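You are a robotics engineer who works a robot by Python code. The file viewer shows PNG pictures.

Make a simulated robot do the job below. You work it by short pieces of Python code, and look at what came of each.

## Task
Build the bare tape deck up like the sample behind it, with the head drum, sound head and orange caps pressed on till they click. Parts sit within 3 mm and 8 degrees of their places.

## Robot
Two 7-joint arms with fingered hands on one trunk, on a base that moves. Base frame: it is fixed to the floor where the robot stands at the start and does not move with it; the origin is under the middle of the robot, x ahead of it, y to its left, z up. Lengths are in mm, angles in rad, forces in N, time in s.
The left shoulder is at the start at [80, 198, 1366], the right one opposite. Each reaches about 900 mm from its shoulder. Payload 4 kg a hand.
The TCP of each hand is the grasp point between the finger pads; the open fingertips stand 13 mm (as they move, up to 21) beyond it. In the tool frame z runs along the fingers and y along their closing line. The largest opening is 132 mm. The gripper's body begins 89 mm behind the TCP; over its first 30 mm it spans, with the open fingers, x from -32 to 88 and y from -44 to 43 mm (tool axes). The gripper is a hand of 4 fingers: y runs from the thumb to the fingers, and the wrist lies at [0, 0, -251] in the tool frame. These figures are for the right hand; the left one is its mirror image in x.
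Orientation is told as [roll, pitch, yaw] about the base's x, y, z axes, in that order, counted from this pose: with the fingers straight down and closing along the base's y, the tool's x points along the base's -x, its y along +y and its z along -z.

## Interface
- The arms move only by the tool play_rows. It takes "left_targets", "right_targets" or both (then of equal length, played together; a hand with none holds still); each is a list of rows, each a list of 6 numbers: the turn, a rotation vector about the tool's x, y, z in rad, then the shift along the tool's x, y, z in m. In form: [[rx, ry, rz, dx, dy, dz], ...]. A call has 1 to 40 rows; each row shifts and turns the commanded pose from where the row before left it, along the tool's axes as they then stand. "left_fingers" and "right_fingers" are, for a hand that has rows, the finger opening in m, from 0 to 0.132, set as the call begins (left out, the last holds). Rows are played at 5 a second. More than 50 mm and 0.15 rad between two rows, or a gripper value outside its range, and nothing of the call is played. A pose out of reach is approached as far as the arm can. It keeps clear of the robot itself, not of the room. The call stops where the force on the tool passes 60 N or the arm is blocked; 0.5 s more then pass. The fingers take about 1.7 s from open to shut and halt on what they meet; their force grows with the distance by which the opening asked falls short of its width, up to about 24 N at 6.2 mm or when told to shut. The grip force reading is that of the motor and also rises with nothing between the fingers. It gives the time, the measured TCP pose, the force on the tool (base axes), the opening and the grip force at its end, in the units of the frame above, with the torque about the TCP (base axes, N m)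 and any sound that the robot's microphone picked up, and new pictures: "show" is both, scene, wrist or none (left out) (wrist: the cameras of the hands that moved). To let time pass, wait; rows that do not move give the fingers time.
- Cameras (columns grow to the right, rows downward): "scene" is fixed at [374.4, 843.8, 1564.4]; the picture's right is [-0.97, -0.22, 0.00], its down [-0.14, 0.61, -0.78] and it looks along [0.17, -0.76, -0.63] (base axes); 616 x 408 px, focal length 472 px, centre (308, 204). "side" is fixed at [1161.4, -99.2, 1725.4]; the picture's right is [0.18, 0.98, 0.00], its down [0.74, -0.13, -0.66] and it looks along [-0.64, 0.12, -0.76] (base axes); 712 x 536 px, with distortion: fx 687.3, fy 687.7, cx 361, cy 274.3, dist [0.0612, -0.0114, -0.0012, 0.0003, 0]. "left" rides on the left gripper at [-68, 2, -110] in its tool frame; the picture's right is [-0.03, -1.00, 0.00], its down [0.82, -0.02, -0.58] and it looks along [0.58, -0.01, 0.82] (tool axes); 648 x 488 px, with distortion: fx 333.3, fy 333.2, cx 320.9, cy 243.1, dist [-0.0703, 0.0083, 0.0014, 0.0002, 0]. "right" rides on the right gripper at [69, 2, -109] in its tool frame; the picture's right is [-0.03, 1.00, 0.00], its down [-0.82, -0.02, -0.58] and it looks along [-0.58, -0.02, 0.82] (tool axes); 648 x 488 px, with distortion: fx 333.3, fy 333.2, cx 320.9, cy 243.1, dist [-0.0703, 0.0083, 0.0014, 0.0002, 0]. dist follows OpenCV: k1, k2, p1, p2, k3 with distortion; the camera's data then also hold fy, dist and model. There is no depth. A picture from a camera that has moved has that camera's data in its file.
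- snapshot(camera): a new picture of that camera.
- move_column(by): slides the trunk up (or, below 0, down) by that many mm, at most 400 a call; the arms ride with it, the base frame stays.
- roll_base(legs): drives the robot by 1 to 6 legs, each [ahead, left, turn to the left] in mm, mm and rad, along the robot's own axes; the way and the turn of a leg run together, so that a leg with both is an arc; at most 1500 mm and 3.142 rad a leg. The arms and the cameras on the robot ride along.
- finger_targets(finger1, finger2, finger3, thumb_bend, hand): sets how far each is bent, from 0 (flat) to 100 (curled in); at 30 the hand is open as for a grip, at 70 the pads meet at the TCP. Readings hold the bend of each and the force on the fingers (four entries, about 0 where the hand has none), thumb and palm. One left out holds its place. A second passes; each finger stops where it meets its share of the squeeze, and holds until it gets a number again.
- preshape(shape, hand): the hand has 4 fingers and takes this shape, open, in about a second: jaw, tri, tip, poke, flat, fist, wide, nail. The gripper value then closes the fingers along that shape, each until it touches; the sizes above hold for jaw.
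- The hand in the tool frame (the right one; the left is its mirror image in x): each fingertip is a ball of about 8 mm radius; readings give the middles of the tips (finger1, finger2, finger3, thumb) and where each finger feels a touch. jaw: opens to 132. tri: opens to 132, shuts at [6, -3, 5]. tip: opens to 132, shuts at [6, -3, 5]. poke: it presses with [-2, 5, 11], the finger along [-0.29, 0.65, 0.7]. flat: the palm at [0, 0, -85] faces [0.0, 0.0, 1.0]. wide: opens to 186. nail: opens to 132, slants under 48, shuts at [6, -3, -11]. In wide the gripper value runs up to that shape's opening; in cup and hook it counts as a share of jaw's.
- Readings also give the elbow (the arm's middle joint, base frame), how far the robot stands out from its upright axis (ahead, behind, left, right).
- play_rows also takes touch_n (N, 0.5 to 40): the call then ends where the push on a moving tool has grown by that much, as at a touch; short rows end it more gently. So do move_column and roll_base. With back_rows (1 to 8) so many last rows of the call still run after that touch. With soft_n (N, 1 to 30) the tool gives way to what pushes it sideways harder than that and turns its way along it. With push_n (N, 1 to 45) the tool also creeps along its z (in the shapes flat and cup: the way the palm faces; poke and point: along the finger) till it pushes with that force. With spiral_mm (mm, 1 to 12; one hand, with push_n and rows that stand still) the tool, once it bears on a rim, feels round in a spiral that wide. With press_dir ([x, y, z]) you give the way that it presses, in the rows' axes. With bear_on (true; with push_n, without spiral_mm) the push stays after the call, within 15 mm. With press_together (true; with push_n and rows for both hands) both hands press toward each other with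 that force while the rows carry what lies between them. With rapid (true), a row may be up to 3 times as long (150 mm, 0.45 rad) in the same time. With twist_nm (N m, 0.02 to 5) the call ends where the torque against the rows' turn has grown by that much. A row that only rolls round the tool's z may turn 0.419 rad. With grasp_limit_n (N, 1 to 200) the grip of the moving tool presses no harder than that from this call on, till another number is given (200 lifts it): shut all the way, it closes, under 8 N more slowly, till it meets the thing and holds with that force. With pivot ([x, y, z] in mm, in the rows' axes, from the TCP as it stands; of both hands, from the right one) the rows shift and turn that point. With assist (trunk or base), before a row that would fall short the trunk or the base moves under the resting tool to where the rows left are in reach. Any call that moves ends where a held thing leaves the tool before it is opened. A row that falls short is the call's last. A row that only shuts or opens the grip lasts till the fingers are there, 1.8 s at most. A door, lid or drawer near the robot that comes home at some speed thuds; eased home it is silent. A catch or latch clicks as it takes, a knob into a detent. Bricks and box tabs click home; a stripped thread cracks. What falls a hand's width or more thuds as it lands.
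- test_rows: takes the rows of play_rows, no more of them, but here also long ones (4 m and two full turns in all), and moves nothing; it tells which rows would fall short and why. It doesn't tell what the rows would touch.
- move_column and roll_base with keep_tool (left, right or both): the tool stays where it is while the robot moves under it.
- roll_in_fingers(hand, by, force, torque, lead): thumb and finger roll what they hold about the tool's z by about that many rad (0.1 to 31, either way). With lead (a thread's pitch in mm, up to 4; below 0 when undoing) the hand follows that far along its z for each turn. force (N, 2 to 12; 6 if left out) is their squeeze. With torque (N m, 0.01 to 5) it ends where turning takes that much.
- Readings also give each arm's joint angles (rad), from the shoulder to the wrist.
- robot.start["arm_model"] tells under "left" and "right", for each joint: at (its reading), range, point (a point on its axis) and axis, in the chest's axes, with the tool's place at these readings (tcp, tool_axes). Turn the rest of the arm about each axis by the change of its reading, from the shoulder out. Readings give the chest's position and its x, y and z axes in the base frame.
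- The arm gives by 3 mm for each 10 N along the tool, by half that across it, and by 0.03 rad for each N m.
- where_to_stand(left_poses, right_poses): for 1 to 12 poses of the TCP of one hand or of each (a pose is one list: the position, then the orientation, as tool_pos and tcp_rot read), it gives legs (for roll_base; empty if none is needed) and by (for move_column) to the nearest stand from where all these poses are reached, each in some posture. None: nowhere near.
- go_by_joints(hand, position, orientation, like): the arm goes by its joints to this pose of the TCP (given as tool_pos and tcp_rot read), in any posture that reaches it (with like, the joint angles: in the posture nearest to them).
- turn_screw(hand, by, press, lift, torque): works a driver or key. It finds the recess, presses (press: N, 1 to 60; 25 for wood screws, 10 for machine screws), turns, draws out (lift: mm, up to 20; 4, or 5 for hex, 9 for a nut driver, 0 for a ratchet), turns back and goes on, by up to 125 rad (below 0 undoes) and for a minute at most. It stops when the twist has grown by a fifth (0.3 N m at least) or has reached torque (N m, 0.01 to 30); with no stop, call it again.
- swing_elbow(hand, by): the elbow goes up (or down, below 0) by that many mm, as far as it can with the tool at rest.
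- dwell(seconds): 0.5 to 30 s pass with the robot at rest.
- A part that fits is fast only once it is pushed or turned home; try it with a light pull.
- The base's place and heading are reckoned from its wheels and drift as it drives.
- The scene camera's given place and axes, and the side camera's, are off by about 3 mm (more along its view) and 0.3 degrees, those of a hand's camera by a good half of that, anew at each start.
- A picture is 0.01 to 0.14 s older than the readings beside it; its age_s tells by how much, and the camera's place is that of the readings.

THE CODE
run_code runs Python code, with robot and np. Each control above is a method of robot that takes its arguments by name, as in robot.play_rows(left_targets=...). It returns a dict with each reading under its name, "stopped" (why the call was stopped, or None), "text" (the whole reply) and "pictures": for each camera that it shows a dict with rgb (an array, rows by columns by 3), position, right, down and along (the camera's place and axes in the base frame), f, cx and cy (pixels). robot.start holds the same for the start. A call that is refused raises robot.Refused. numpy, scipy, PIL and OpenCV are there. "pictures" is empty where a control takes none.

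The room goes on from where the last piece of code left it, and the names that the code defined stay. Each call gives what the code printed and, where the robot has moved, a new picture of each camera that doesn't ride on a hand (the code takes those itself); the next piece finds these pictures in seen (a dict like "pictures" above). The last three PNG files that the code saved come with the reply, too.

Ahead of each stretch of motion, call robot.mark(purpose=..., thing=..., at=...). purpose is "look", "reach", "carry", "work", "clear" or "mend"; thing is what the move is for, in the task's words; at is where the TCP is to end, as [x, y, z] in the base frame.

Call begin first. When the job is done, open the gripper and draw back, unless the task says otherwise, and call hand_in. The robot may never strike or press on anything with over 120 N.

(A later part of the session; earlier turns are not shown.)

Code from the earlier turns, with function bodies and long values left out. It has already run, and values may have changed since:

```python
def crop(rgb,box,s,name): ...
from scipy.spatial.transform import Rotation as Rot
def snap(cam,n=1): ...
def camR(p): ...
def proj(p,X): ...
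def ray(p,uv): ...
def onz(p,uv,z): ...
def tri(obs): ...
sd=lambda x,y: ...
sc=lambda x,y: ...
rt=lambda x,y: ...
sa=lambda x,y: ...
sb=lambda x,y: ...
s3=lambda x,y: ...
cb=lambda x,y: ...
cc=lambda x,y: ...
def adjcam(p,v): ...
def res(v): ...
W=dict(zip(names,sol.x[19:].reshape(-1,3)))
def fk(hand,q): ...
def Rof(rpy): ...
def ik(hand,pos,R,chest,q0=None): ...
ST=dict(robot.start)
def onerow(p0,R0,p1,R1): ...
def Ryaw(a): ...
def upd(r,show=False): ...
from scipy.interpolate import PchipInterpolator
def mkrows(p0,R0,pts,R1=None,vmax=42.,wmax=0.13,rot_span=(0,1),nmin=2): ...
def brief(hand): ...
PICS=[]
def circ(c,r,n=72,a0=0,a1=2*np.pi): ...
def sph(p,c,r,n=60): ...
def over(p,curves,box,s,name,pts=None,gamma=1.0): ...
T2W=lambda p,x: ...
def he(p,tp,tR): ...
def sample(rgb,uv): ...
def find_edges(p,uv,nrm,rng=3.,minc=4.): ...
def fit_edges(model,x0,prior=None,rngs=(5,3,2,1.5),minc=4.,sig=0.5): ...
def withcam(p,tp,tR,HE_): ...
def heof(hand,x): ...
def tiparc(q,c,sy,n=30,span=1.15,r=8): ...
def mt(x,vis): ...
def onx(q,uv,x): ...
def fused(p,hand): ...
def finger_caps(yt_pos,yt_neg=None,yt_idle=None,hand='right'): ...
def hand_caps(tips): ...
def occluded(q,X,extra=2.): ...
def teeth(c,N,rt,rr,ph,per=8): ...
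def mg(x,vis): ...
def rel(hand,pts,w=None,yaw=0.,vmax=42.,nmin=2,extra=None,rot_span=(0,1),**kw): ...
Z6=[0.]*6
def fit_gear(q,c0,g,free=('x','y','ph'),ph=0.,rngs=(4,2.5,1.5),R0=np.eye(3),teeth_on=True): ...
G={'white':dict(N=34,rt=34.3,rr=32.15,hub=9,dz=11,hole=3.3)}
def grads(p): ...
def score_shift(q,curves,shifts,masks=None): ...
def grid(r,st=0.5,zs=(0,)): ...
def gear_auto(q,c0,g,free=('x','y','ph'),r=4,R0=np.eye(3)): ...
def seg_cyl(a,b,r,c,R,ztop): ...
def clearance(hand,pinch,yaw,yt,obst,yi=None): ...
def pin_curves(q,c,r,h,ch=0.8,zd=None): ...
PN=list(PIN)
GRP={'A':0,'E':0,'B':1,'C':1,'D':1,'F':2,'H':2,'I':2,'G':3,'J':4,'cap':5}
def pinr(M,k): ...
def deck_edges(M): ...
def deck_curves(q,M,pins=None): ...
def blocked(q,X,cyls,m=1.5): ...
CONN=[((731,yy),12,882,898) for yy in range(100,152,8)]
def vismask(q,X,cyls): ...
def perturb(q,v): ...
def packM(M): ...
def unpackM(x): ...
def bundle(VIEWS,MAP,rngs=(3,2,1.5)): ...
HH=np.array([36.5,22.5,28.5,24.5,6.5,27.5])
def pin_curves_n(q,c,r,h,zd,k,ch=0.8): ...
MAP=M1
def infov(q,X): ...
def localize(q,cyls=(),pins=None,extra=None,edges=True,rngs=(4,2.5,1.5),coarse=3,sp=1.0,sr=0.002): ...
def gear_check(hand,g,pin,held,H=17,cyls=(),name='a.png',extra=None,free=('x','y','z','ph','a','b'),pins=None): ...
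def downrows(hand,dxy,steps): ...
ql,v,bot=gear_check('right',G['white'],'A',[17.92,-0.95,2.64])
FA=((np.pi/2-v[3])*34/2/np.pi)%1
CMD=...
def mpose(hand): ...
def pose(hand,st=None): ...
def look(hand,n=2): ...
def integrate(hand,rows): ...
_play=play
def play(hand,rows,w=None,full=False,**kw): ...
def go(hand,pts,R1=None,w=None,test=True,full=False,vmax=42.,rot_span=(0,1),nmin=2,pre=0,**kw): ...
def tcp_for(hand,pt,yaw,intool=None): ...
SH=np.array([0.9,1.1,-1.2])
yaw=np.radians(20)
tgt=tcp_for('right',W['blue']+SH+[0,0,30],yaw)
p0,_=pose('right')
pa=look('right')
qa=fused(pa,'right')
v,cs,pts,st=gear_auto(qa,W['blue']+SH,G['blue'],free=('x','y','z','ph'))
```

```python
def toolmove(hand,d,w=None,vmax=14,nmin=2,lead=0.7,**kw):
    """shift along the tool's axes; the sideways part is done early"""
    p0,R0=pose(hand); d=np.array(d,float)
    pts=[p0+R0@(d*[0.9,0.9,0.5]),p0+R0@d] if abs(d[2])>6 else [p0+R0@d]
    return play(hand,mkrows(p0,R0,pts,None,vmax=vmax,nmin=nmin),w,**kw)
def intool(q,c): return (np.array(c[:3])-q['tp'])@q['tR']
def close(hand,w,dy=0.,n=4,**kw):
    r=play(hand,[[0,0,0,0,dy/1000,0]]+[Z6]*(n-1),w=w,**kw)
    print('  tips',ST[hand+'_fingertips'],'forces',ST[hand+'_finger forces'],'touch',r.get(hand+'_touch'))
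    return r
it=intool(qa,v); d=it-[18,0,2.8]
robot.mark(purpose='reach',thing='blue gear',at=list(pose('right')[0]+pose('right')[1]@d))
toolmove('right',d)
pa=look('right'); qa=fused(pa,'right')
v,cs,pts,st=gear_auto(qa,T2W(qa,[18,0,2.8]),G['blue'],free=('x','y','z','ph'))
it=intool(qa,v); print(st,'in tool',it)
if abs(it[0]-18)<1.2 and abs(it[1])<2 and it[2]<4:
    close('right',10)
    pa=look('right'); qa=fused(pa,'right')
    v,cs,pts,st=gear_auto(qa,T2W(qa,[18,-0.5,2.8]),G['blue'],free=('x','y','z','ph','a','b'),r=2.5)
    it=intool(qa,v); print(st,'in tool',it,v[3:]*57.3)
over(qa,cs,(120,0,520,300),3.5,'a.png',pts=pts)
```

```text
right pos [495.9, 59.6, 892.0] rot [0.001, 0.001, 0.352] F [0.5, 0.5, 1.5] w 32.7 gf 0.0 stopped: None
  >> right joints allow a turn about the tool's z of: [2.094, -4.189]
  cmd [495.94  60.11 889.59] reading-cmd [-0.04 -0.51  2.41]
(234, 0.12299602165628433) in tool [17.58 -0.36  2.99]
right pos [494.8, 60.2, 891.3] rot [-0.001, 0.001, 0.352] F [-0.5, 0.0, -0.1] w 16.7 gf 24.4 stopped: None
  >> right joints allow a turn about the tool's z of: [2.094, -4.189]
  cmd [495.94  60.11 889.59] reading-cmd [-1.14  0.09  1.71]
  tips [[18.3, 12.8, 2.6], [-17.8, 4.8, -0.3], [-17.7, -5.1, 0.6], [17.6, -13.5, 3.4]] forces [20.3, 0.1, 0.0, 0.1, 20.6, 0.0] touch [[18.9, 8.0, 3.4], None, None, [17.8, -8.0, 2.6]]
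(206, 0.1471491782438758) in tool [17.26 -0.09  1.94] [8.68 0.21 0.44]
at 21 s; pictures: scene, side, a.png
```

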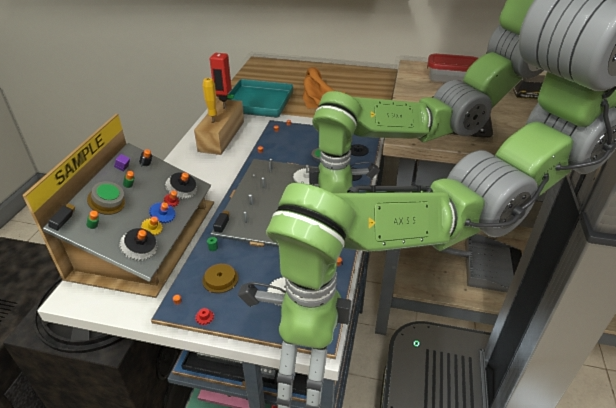

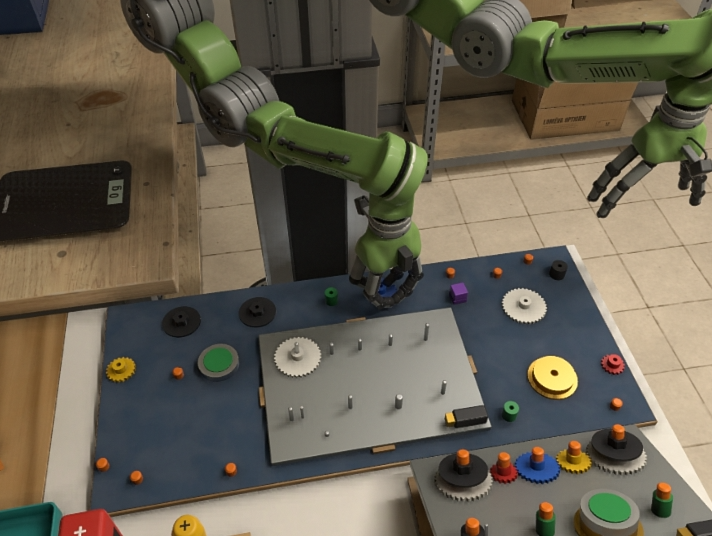

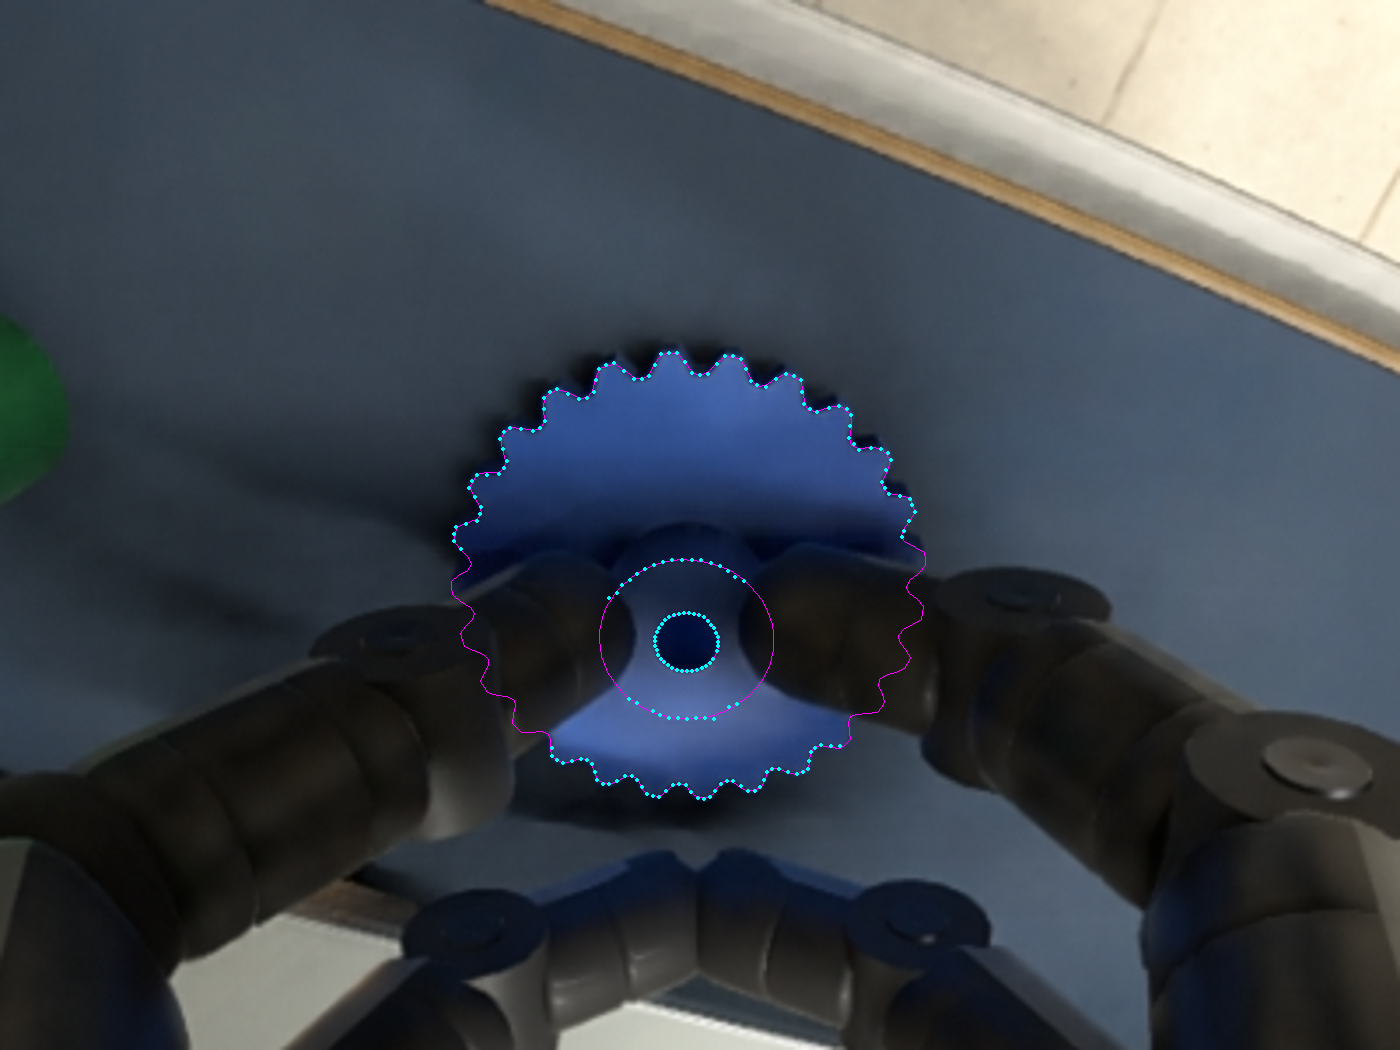

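```python
ZD=MAP['zd']
def yaw_of(R): return np.arctan2(-R[0,1],R[1,1])
def phase_turn(ph,N,f):
    want=np.pi/2-f*2*np.pi/N; p=2*np.pi/N
    return (want-ph+p/2)%p-p/2
PLACED={}   # name -> list of (xy,r,z0,z1)
def gear_cyls(pin,g): c=MAP['xy'][pin]; return [(c,g['rt'],ZD,ZD+6),(c,9,ZD+6,ZD+17)]
PLACED['gA']=gear_cyls('A',G['white'])
def obstacles(skip=()):
    ob={k:(MAP['xy'][k],pinr(MAP,k),ZD+HH[GRP[k]]) for k in PN if k not in skip}
    for k,l in PLACED.items():
        if k in skip: continue
        for j,(c,r,z0,z1) in enumerate(l): ob[k+str(j)]=(c,r,z1)
    for j,(c,r,z0,z1) in enumerate(CONN): ob['conn%d'%j]=(c,r,z1)
    return ob
def allcyls(): return [c for l in PLACED.values() for c in l]
held=it.copy()
yaw=yaw_of(pose('right')[1])+phase_turn(v[3],26,FA); print(np.degrees(yaw),clearance('right',[*MAP['xy']['C'],ZD+14.5],yaw,21,obstacles(['C'])))
def carry(hand,pt,yaw,held,thing,lift=45,zc=None,**kw):
    """take the held thing's reference point to pt"""
    tgt=tcp_for(hand,pt,yaw,held); p0,_=pose(hand); d=tgt-p0; d[2]=0; L=np.linalg.norm(d); u=d/L
    zc=max(tgt[2]+10,p0[2]+lift) if zc is None else zc
    a=p0+u*min(25,L*0.2); a[2]=p0[2]+0.8*(zc-p0[2])
    b=tgt-u*min(30,L*0.25); b[2]=zc
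    robot.mark(purpose='carry',thing=thing,at=list(tgt))
    return go(hand,[p0+[0,0,13],a,b,tgt+[0,0,3]-u*3,tgt],Ryaw(yaw),rot_span=(0.15,0.9),**{'vmax':32,**kw})
carry('right',[*MAP['xy']['C'],ZD+22.5+6+17],yaw,held,'blue gear')
ql,v,bot=gear_check('right',G['blue'],'C',held,cyls=allcyls())
va,cs,pts,st=gear_auto(ql,[*MAP['xy']['A'],ZD+17],G['white'],r=0.5); print('A',va[:3],st,((np.pi/2-va[3])*34/2/np.pi)%1,'C',((np.pi/2-v[3])*26/2/np.pi)%1)
```

```text
14.225847766581328 [(np.float64(2.4), 'B'), (np.float64(4.6), 'D')]
right pos [606.7, 4.4, 927.4] rot [-0.003, -0.003, 0.249] F [-0.6, 0.5, 0.1] w 16.7 gf 23.7 stopped: None
  >> right joints allow a turn about the tool's z of: [2.269, -4.014]
  cmd [605.07   5.78 927.97] reading-cmd [ 1.63 -1.38 -0.57]
loc [-0.56  0.98  0.2 ] [ 0.8   0.6  -1.38] (175, 0.19633863218110592)
part [589.77   1.99 925.89] ph,tilt deg [ 2.74 -0.15  0.46] (209, 0.19637260476237275) in tool [17.13 -0.    2.25] tool [606.38   6.17 928.17]
pin - bore(bottom) [-1.28 -0.49] (top) [-1.41 -0.53] gap to pin top 5.856901631505593 to deck 28.356901631505593
A [587.93 -90.96 897.53] (361, 0.1677085306578477) 0.3558758040042047 C 0.3021272150096772
at 24 s; pictures: scene, side, a.png
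```

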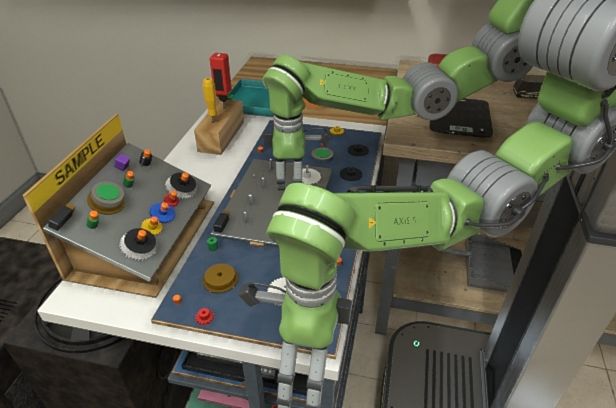

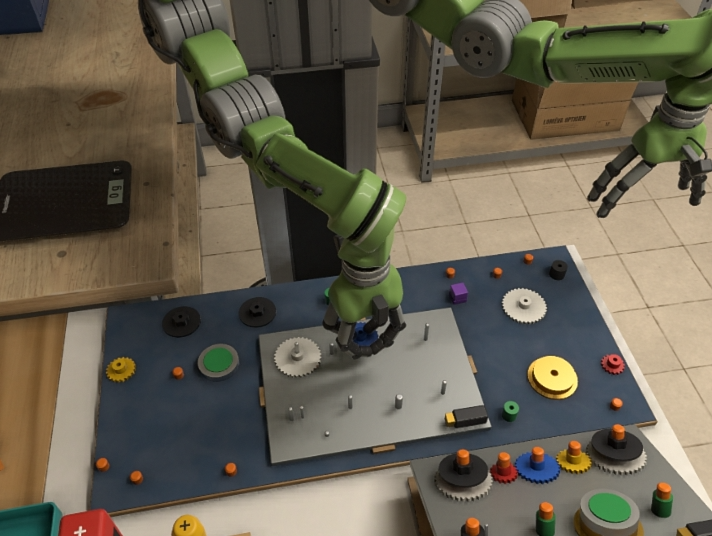

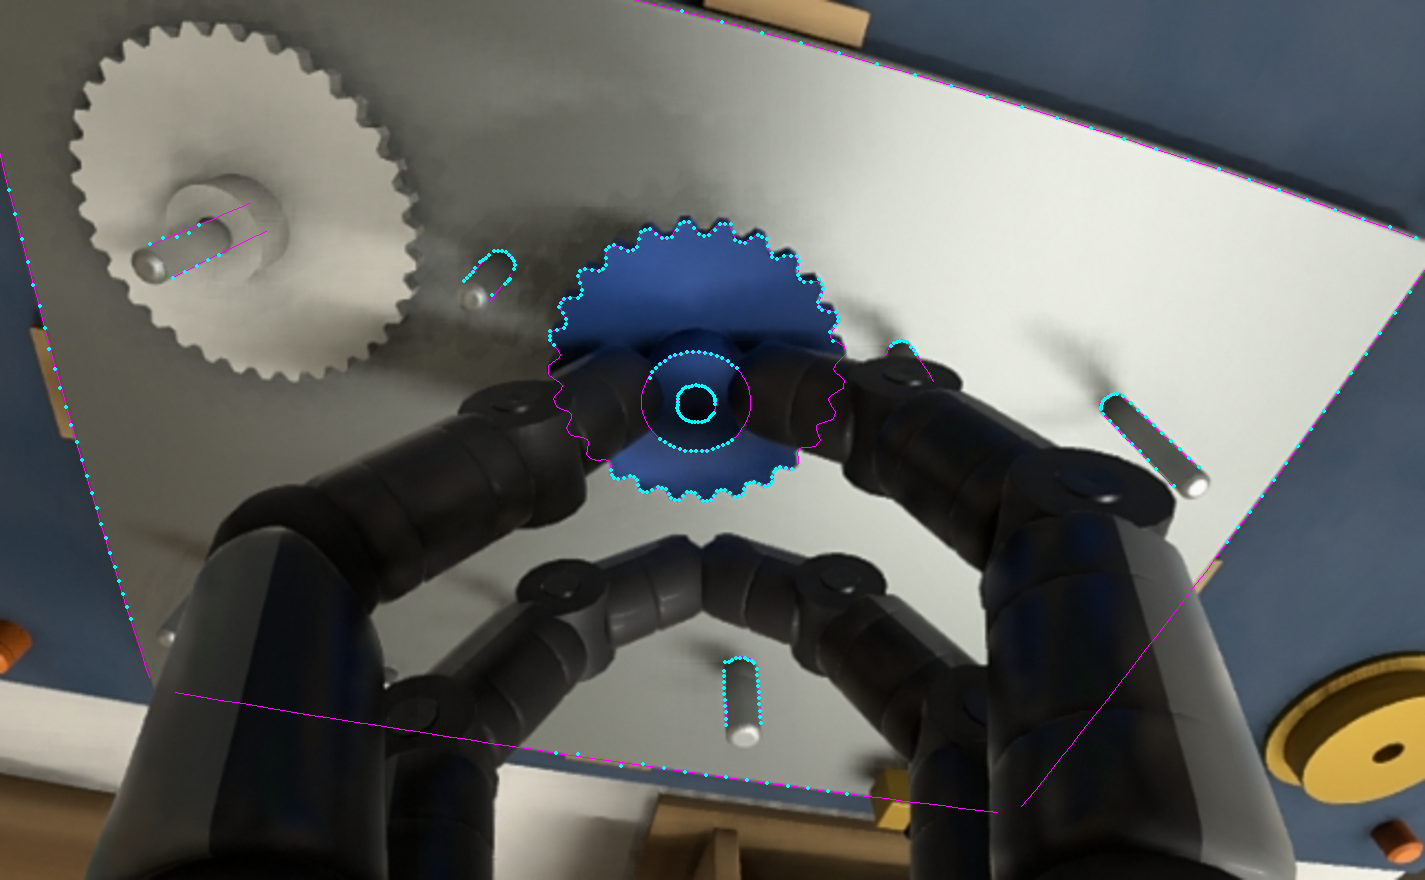

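```python
def steps_for(total,gap):
    """slow through the pin's tip, quicker along it, slow at the end"""
    s=[]; z=0
    while z<total-1e-6:
        d=1.6 if z<gap+2.5 else min(5,max(1.2,(total-z)*0.45),(s[-1]+1.3))
        d=min(d,total-z); s.append(d); z+=d
    return s
robot.mark(purpose='carry',thing='blue gear',at=[605,5.7,900])
rel('right',[[-1.3,-0.5,-3]],nmin=2)
ql,v,bot=gear_check('right',G['blue'],'C',[17.13,0,2.25],cyls=allcyls())
e=MAP['xy']['C']-(bot[:2]+v[:2])/2
if np.linalg.norm(e)<1.0:
    play('right',downrows('right',e*0.8,steps_for(bot[2]-ZD+0.3,bot[2]-ZD-22.5)),touch_n=4)
    ql,v,bot=gear_check('right',G['blue'],'C',[17.13,0,2.25],cyls=allcyls())
```

```text
right pos [603.0, 4.7, 925.9] rot [-0.001, -0.003, 0.249] F [-0.4, 0.2, -0.8] w 16.7 gf 23.7 stopped: None
  >> right joints allow a turn about the tool's z of: [2.269, -4.014]
  cmd [603.77   5.28 924.97] reading-cmd [-0.77 -0.58  0.93]
loc [ 0.29  0.54 -0.3 ] [-0.21  1.53 -1.02] (166, 0.1891440078836671)
part [587.46   1.46 923.6 ] ph,tilt deg [ 2.74 -0.21  0.49] (209, 0.19628404339433528) in tool [17.12  0.    2.26] tool [604.06   5.64 925.89]
pin - bore(bottom) [1.05 0.05] (top) [ 0.9  -0.01] gap to pin top 3.5654245662060475 to deck 26.065424566206048
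right pos [607.1, 5.5, 900.0] rot [-0.001, -0.003, 0.249] F [-2.6, 0.6, 1.4] w 16.8 gf 24.6 stopped: None
  >> right joints allow a turn about the tool's z of: [2.094, -4.189]
  cmd [604.55   5.3  898.6 ] reading-cmd [2.55 0.2  1.4 ]
loc [-1.15  0.34  0.27] [-0.55  1.07 -0.84] (150, 0.2523277730595312)
part [588.48   0.97 897.58] ph,tilt deg [2.9  0.22 0.37] (200, 0.19581670497815815) in tool [17.29 -0.1   2.25] tool [605.22   5.29 899.86]
pin - bore(bottom) [-0.01  0.42] (top) [-0.12  0.49] gap to pin top -22.450830387255337 to deck 0.04916961274466303
at 27 s; pictures: scene, side, a.png
```

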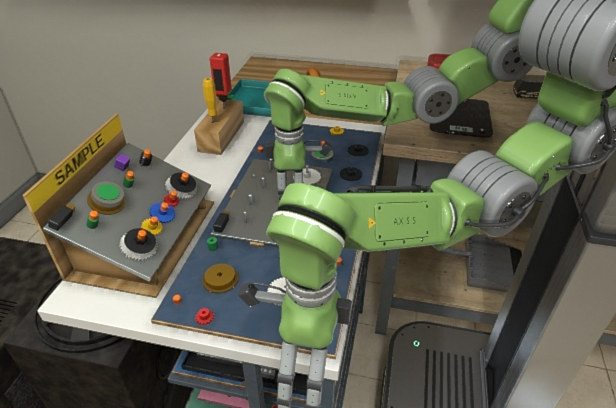

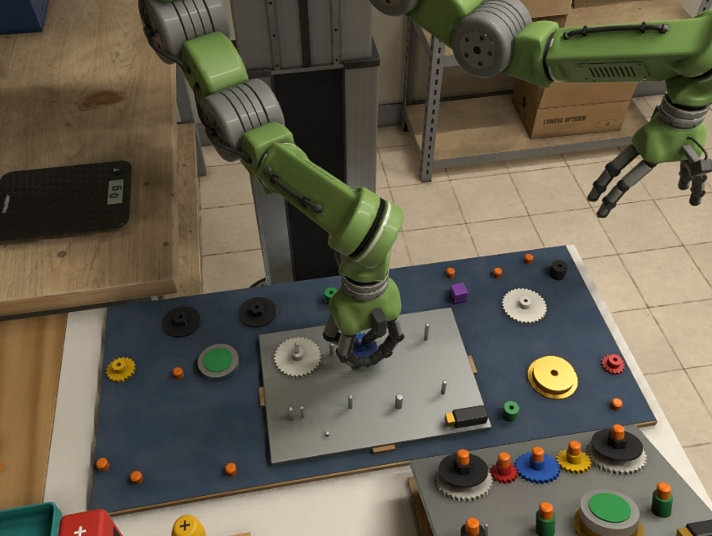

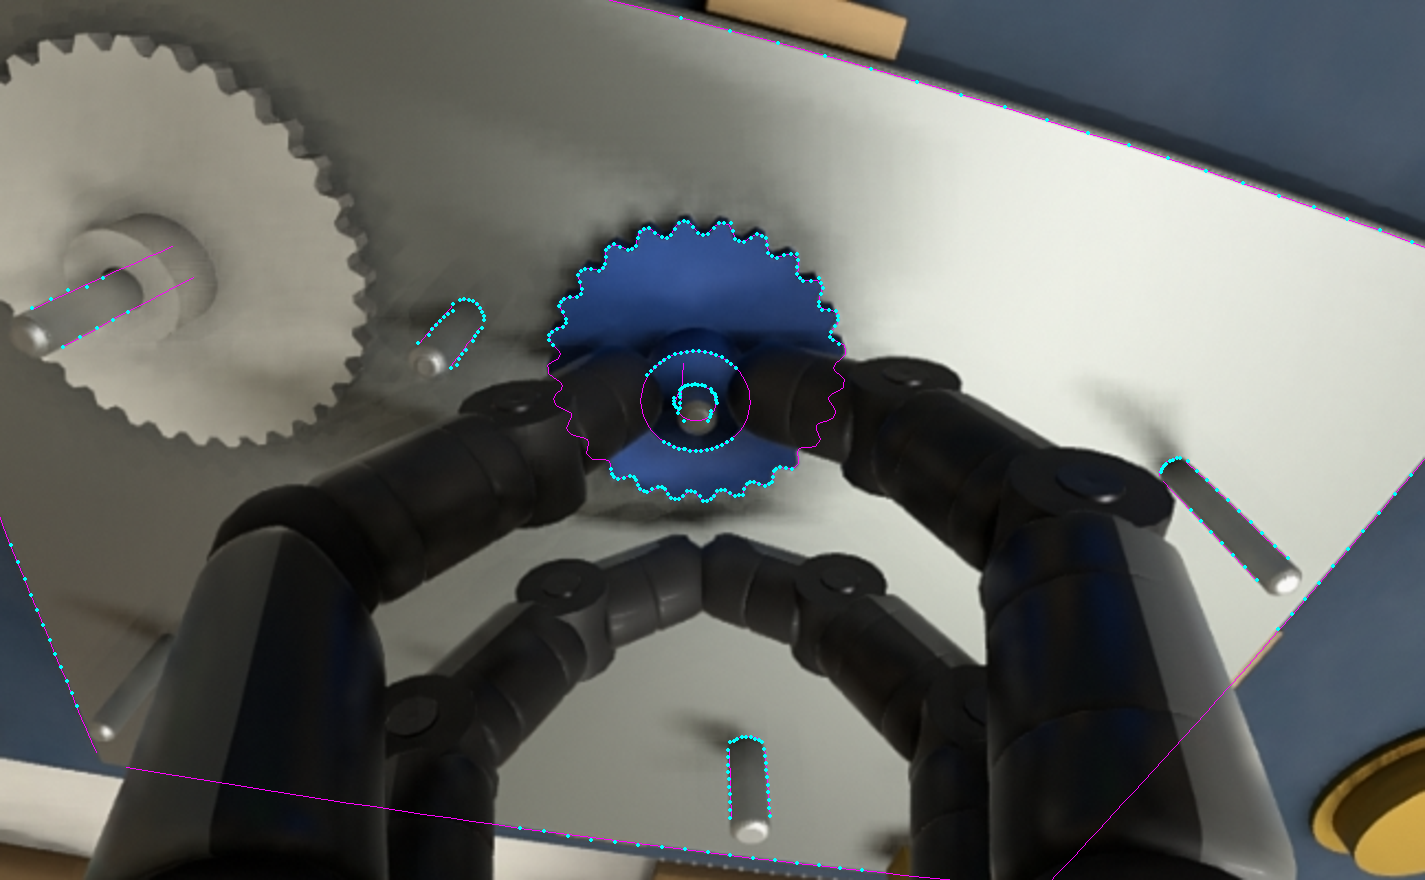

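```python
FC=((np.pi/2-v[3])*26/2/np.pi)%1; PLACED['gC']=gear_cyls('C',G['blue'])
def mkrows(p0,R0,pts,R1=None,vmax=42.,wmax=0.13,rot_span=(0,1),nmin=2):
    P_=np.array([p0]+[np.array(p,float) for p in pts])
    R1=R0 if R1 is None else R1
    seg=np.linalg.norm(np.diff(P_,axis=0),axis=1); s=np.r_[0,np.cumsum(np.maximum(seg,1e-6))]
    f=PchipInterpolator(s/s[-1],P_,axis=0)
    uu=np.linspace(0,1,600); D=f(uu); L=np.r_[0,np.cumsum(np.linalg.norm(np.diff(D,axis=0),axis=1)+1e-9)]
    rv=Rot.from_matrix(R0.T@R1).as_rotvec(); ang=np.linalg.norm(rv)
    n=max(nmin,int(np.ceil(L[-1]/vmax)))
    while True:
        t=np.linspace(0,1,n+1)
        if L[-1]>60:
            tt=np.linspace(0,1,400); vv=np.minimum(np.minimum(0.15+tt/0.22,1),0.03+((1-tt)/0.4)**1.3); ee=np.r_[0,np.cumsum(vv[1:]+vv[:-1])]; e=np.interp(t,tt,ee/ee[-1])
        else: e=0.25*t+0.75*(0.5-0.5*np.cos(np.pi*t))
        X=f(np.interp(e*L[-1],L,uu))
        a=np.clip((e-rot_span[0])/(rot_span[1]-rot_span[0]),0,1)
        if np.max(np.linalg.norm(np.diff(X,axis=0),axis=1))<=vmax and np.max(np.diff(a))*ang<=wmax: break
        n+=1
    Rs=[R0@Rot.from_rotvec(rv*x).as_matrix() for x in a]
    return [onerow(X[i],Rs[i],X[i+1],Rs[i+1]) for i in range(n)]
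def release(hand,w,thing):
    robot.mark(purpose='clear',thing=thing,at=list(pose(hand)[0]+[0,0,30]))
    play(hand,[Z6],w=w)
def reach(hand,pt,yaw,thing,w,zc=945,hover=30,intool=None,up=22,via=None,**kw):
    tgt=tcp_for(hand,np.array(pt)+[0,0,hover],yaw,intool); p0,_=pose(hand); d=tgt-p0; d[2]=0; L=np.linalg.norm(d); u=d/L
    a=p0+u*min(22,L*0.2); a[2]=max(zc-4,p0[2]+up+3)
    b=tgt-u*min(40,L*0.3); b[2]=max(zc,tgt[2]+8)
    robot.mark(purpose='reach',thing=thing,at=list(tgt))
    pts=([p0+[0,0,up],a] if up else [])+(via or [])+[b,tgt+[0,0,5]-u*4,tgt]
    return go(hand,pts,Ryaw(yaw),w=w,rot_span=(0.2 if up else 0,0.9),**{'vmax':42,**kw})
release('right',26,'blue gear')
reach('right',W['yellow']+SH,np.radians(20),'yellow gear',None,zc=948)
pa=look('right'); qa=fused(pa,'right')
G['yellow']=dict(N=20,rt=20.3,rr=18.15,hub=9,dz=11,hole=3.3)
G['red']=dict(N=16,rt=16.3,rr=14.15,hub=9,dz=11,hole=3.3)
v,cs,pts,st=gear_auto(qa,W['yellow']+SH,G['yellow'],free=('x','y','z','ph'))
it=intool(qa,v); print(v,st,qa['tp'],'in tool',it)
over(qa,cs,(120,0,520,300),3.5,'a.png',pts=pts)
```

```text
right pos [607.4, 5.1, 899.7] rot [-0.001, -0.003, 0.249] F [0.1, -0.4, 0.3] w 23.2 gf 0.0 stopped: None
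  >> right joints allow a turn about the tool's z of: [2.094, -4.189]
  cmd [604.55   5.3  898.6 ] reading-cmd [ 2.85 -0.2   1.1 ]
right pos [575.8, -340.3, 920.7] rot [0.006, 0.002, 0.352] F [0.1, -0.6, -0.3] w 26.6 gf 0.0 stopped: None
  >> right joints allow a turn about the tool's z of: [3.316, -3.142]
  cmd [ 574.1  -338.79  920.43] reading-cmd [ 1.7  -1.51  0.27]
[ 556.49 -345.02  887.53    0.17    0.      0.  ] (242, 0.12990132450493663) [ 576.17 -339.41  921.38] in tool [20.35  1.31 33.9 ]
at 31 s; pictures: scene, side, a.png
```

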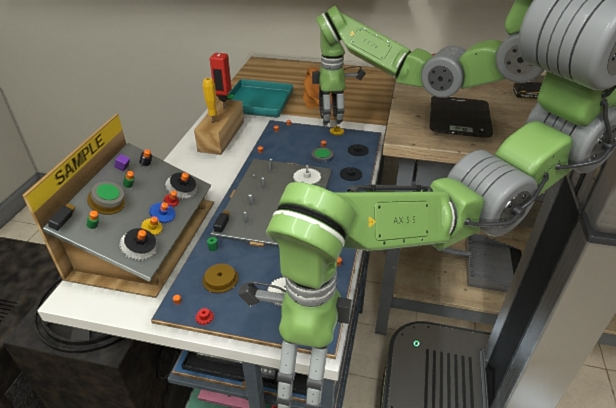

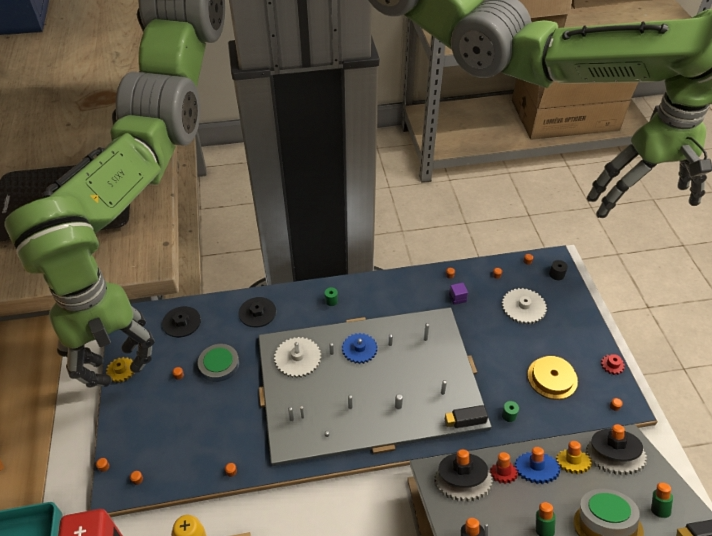

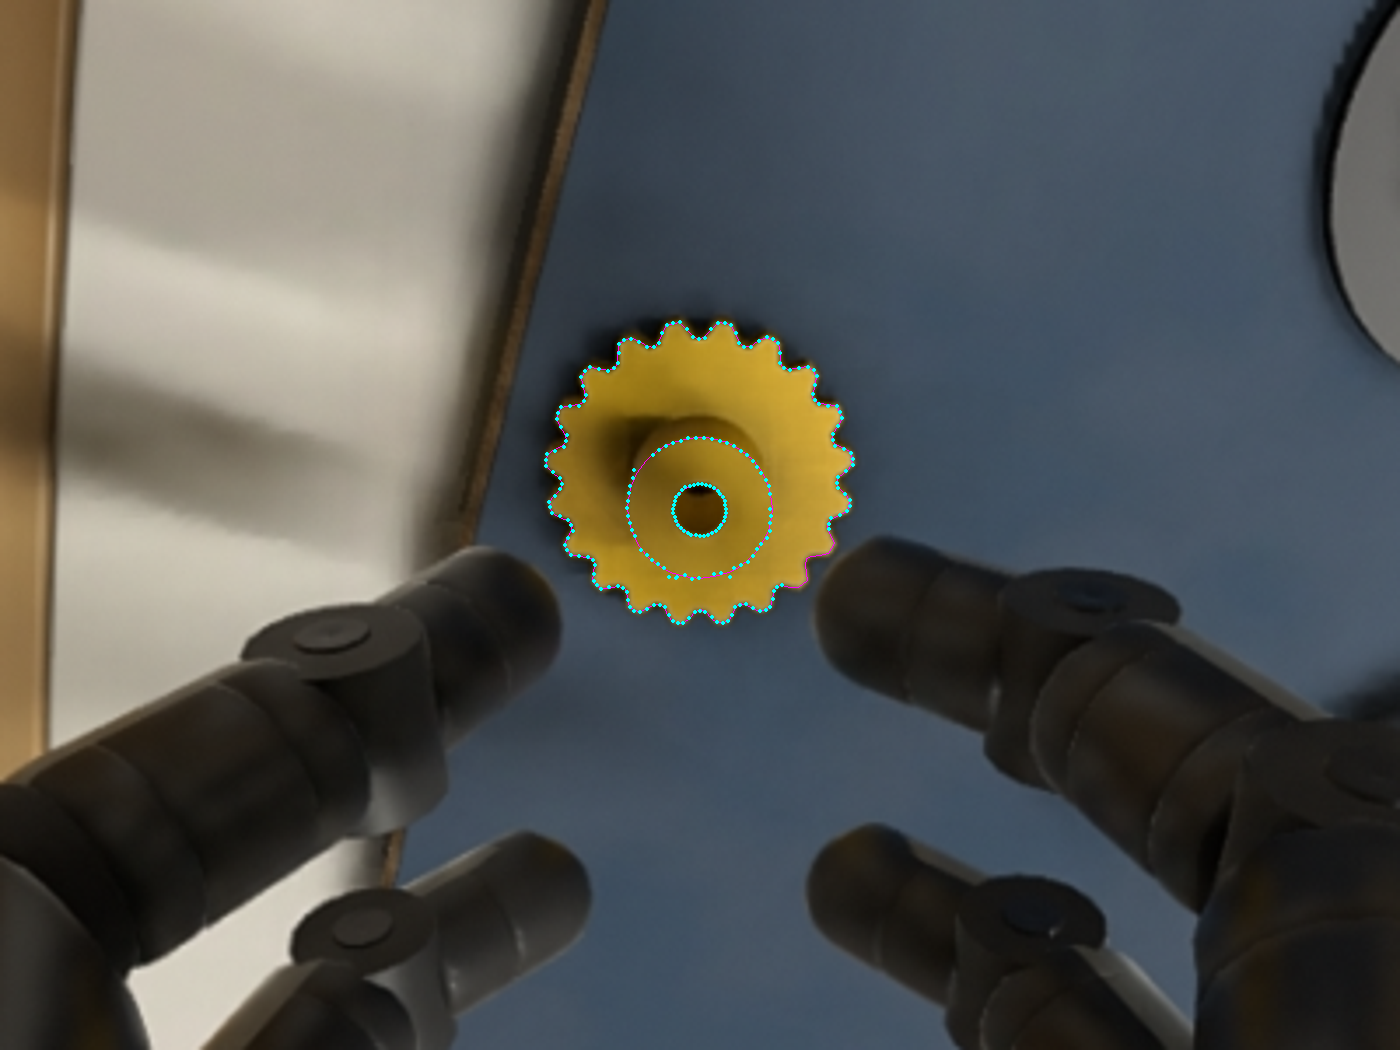

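```python
def pick_gear(hand,g,it,thing,wopen=None,zin=2.8):
    sx=18 if hand=='right' else -18
    d=it-[sx,0,zin]
    robot.mark(purpose='reach',thing=thing,at=list(pose(hand)[0]+pose(hand)[1]@d))
    toolmove(hand,d,w=wopen)
    qa=fused(look(hand),hand)
    v,cs,pts,st=gear_auto(qa,T2W(qa,[sx,0,zin]),g,free=('x','y','z','ph'))
    it=intool(qa,v); print(st,'in tool',it); ok=False
    if abs(it[0]-sx)<1.3 and abs(it[1])<2.2 and it[2]<4.2:
        close(hand,10,dy=it[1] if abs(it[1])>0.8 else 0); ok=True
        qa=fused(look(hand),hand)
        v,cs,pts,st=gear_auto(qa,T2W(qa,[sx,0,2.2]),g,free=('x','y','z','ph','a','b'),r=2.5)
        it=intool(qa,v); print(st,'in tool',it,v[3:]*57.3)
    over(qa,cs,(120,0,520,300),3.5,'a.png',pts=pts)
    return ok,v,it
ok,v,it=pick_gear('right',G['yellow'],it,'yellow gear',wopen=30)
y0=yaw_of(pose('right')[1]); dy=phase_turn(v[3],20,(0.5-FC)%1)
for yy in (y0+dy-np.radians(18),y0+dy,y0+dy+np.radians(18)): print(np.degrees(yy),clearance('right',[*MAP['xy']['D'],ZD+14.5],yy,21,obstacles(['D'])))
```

```text
right pos [572.0, -339.2, 890.0] rot [0.004, 0.002, 0.352] F [0.0, -0.4, 0.3] w 30.3 gf 0.1 stopped: None
  >> right joints allow a turn about the tool's z of: [3.142, -3.316]
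  cmd [ 571.45 -338.35  889.33] reading-cmd [ 0.55 -0.85  0.67]
(208, 0.17620041153302443) in tool [17.35 -0.61  1.91]
right pos [573.7, -338.8, 890.8] rot [0.004, 0.002, 0.352] F [0.2, -0.9, 0.5] w 16.4 gf 24.1 stopped: None
  >> right joints allow a turn about the tool's z of: [3.142, -3.316]
  cmd [ 571.45 -338.35  889.33] reading-cmd [ 2.25 -0.45  1.47]
  tips [[18.3, 18.7, 6.5], [-17.5, 5.1, -0.6], [-17.7, -4.9, -0.1], [18.6, -18.0, 5.5]] forces [22.0, 0.1, 0.0, 0.1, 22.7, 0.0] touch [[18.3, 19.4, 15.4], None, None, [17.3, -20.8, 14.0]]
(191, 0.1638622450441731) in tool [17.52 -1.05  2.16] [10.   -0.24  0.04]
6.2284366385331 [(np.float64(0.0), 'gC0'), (np.float64(2.3), 'C')]
24.2284366385331 [(np.float64(0.3), 'gC0'), (np.float64(4.9), 'E')]
42.2284366385331 [(np.float64(-10.0), 'E'), (np.float64(2.9), 'gC0')]
at 35 s; pictures: scene, side, a.png
```

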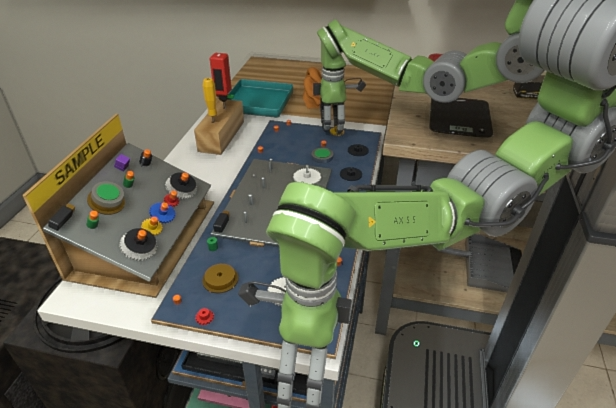

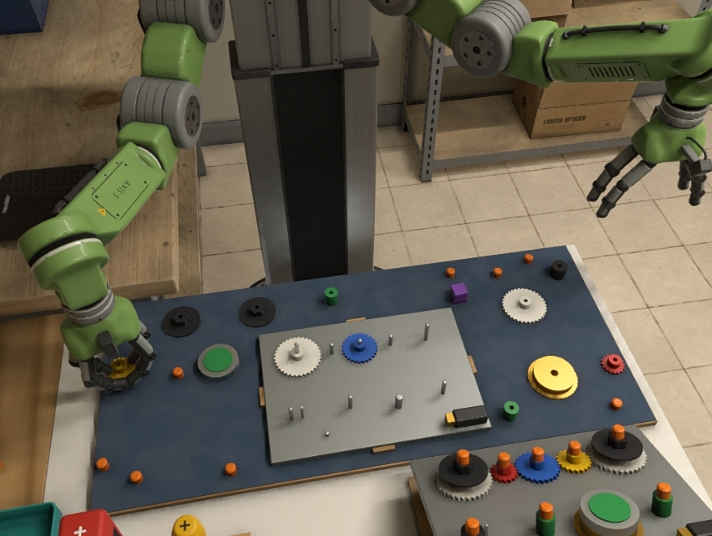

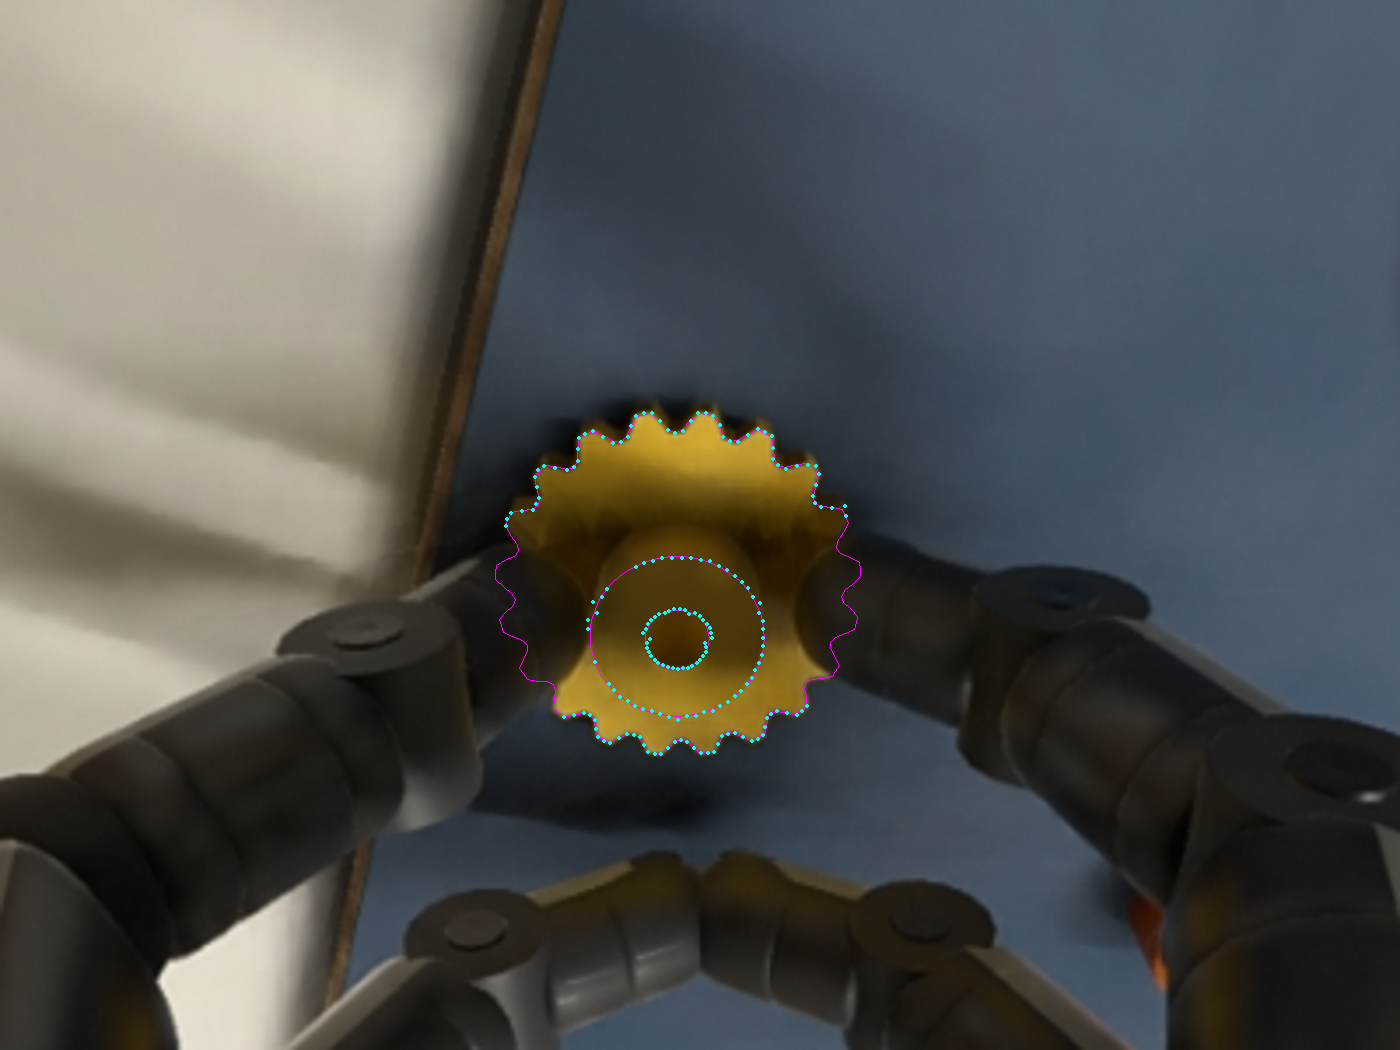

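```python
held=it.copy(); yaw=y0+dy
OFF={'right':np.array([0.6,0.2,0.9]),'left':np.zeros(3)}
carry('right',np.r_[MAP['xy']['D'],ZD+22.5+6+17]-OFF['right'],yaw,held,'yellow gear',zc=952,vmax=38)
print(ST['right_fingertips'],ST['right_finger forces'])
ql,v,bot=gear_check('right',G['yellow'],'D',held,cyls=allcyls())
vc,cs,pts,st=gear_auto(ql,[*MAP['xy']['C'],ZD+17],G['blue'],r=0.5); print('C',vc[:3],st,((np.pi/2-vc[3])*26/2/np.pi)%1,'D',((np.pi/2-v[3])*20/2/np.pi)%1, 'tool-cmd',ql['tp']-pose('right')[0])
```

```text
right pos [604.0, 56.1, 929.7] rot [0.003, 0.003, 0.428] F [0.0, 0.5, 0.0] w 7.4 gf 17.0 stopped: stopped in row 17 (right hand): the held thing left the tool; the commanded pose is now the measured one
  >> right joints allow a turn about the tool's z of: [2.269, -4.014] | stopped in row 17 (right hand): the held thing left the tool; the commanded pose is now the measured one
  (commanded place reset to the reading)
  cmd [604.   56.1 929.7] reading-cmd [0. 0. 0.]
[[17.7, 2.8, 1.2], [-17.7, 4.3, 3.3], [-17.9, -4.8, 2.0], [18.0, -6.4, 1.3]] [0.0, 0.1, 0.1, 0.0, 0.1, 0.1]
loc [ 0.05  0.05 -0.54] [ 0.69  0.59 -1.59] (130, 0.16681809310139545)
part [587.14  47.58 928.13] ph,tilt deg [16.38  2.66  0.24] (41, 0.29764157528249763) in tool [19.06 -0.31  0.75] tool [604.36  55.75 928.85]
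pin - bore(bottom) [ 1.37 -0.61] (top) [1.3  0.18] gap to pin top 8.118100303287747 to deck 30.618100303287747
C [588.36   1.23 897.53] (301, 0.18205434722406774) 0.29156538364233864 D 0.08998510817538463 tool-cmd [ 0.36 -0.35 -0.85]
at 39 s; pictures: scene, side, a.png
```

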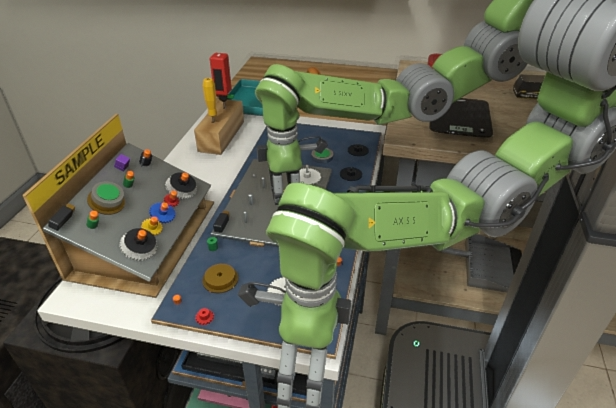

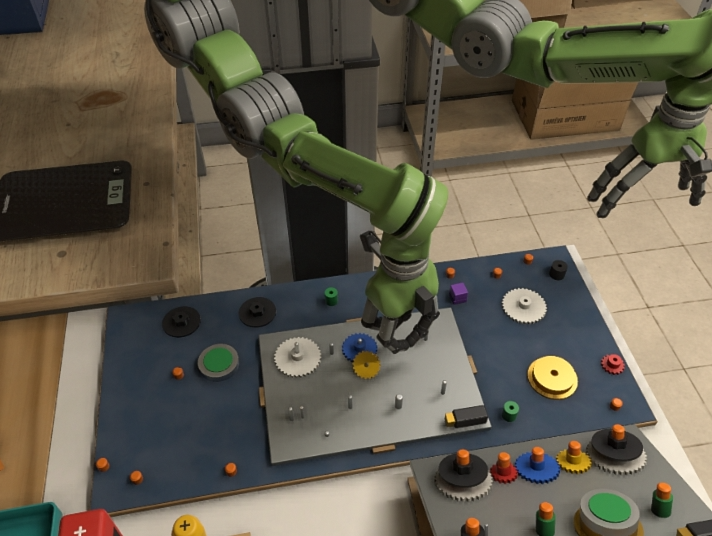

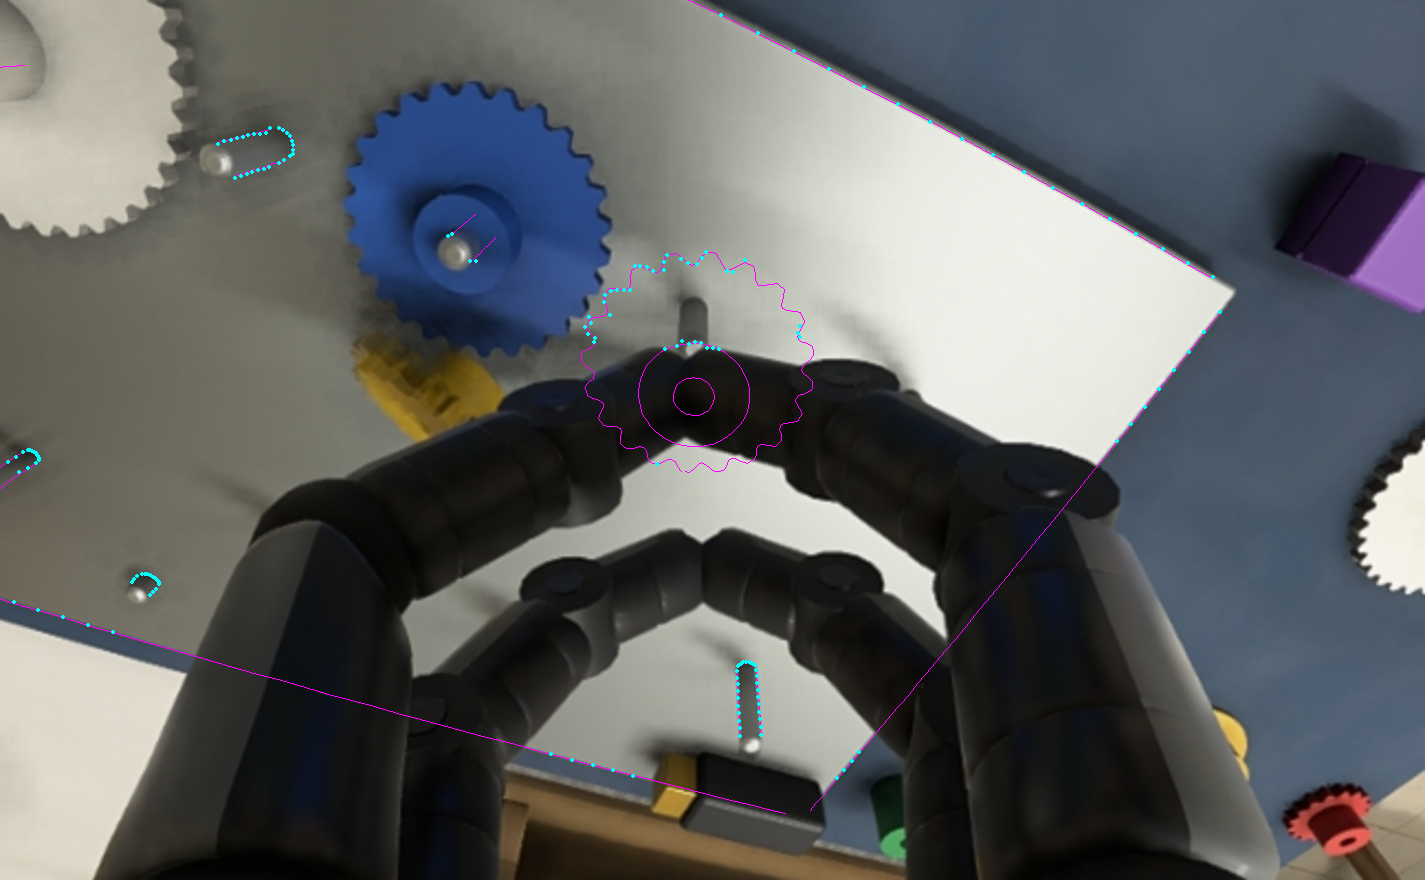

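```python
side=snap('side',4); sn=snap('scene',3); pr=look('right',3)
crop(side['rgb'],(325,325,410,400),14,'a.png')
crop(sn['rgb'],(240,150,340,230),12,'b.png')
over(pr,[],(120,100,300,240),7,'c.png',gamma=0.6)
```

```text
at 40 s; pictures: a.png, b.png, c.png
```

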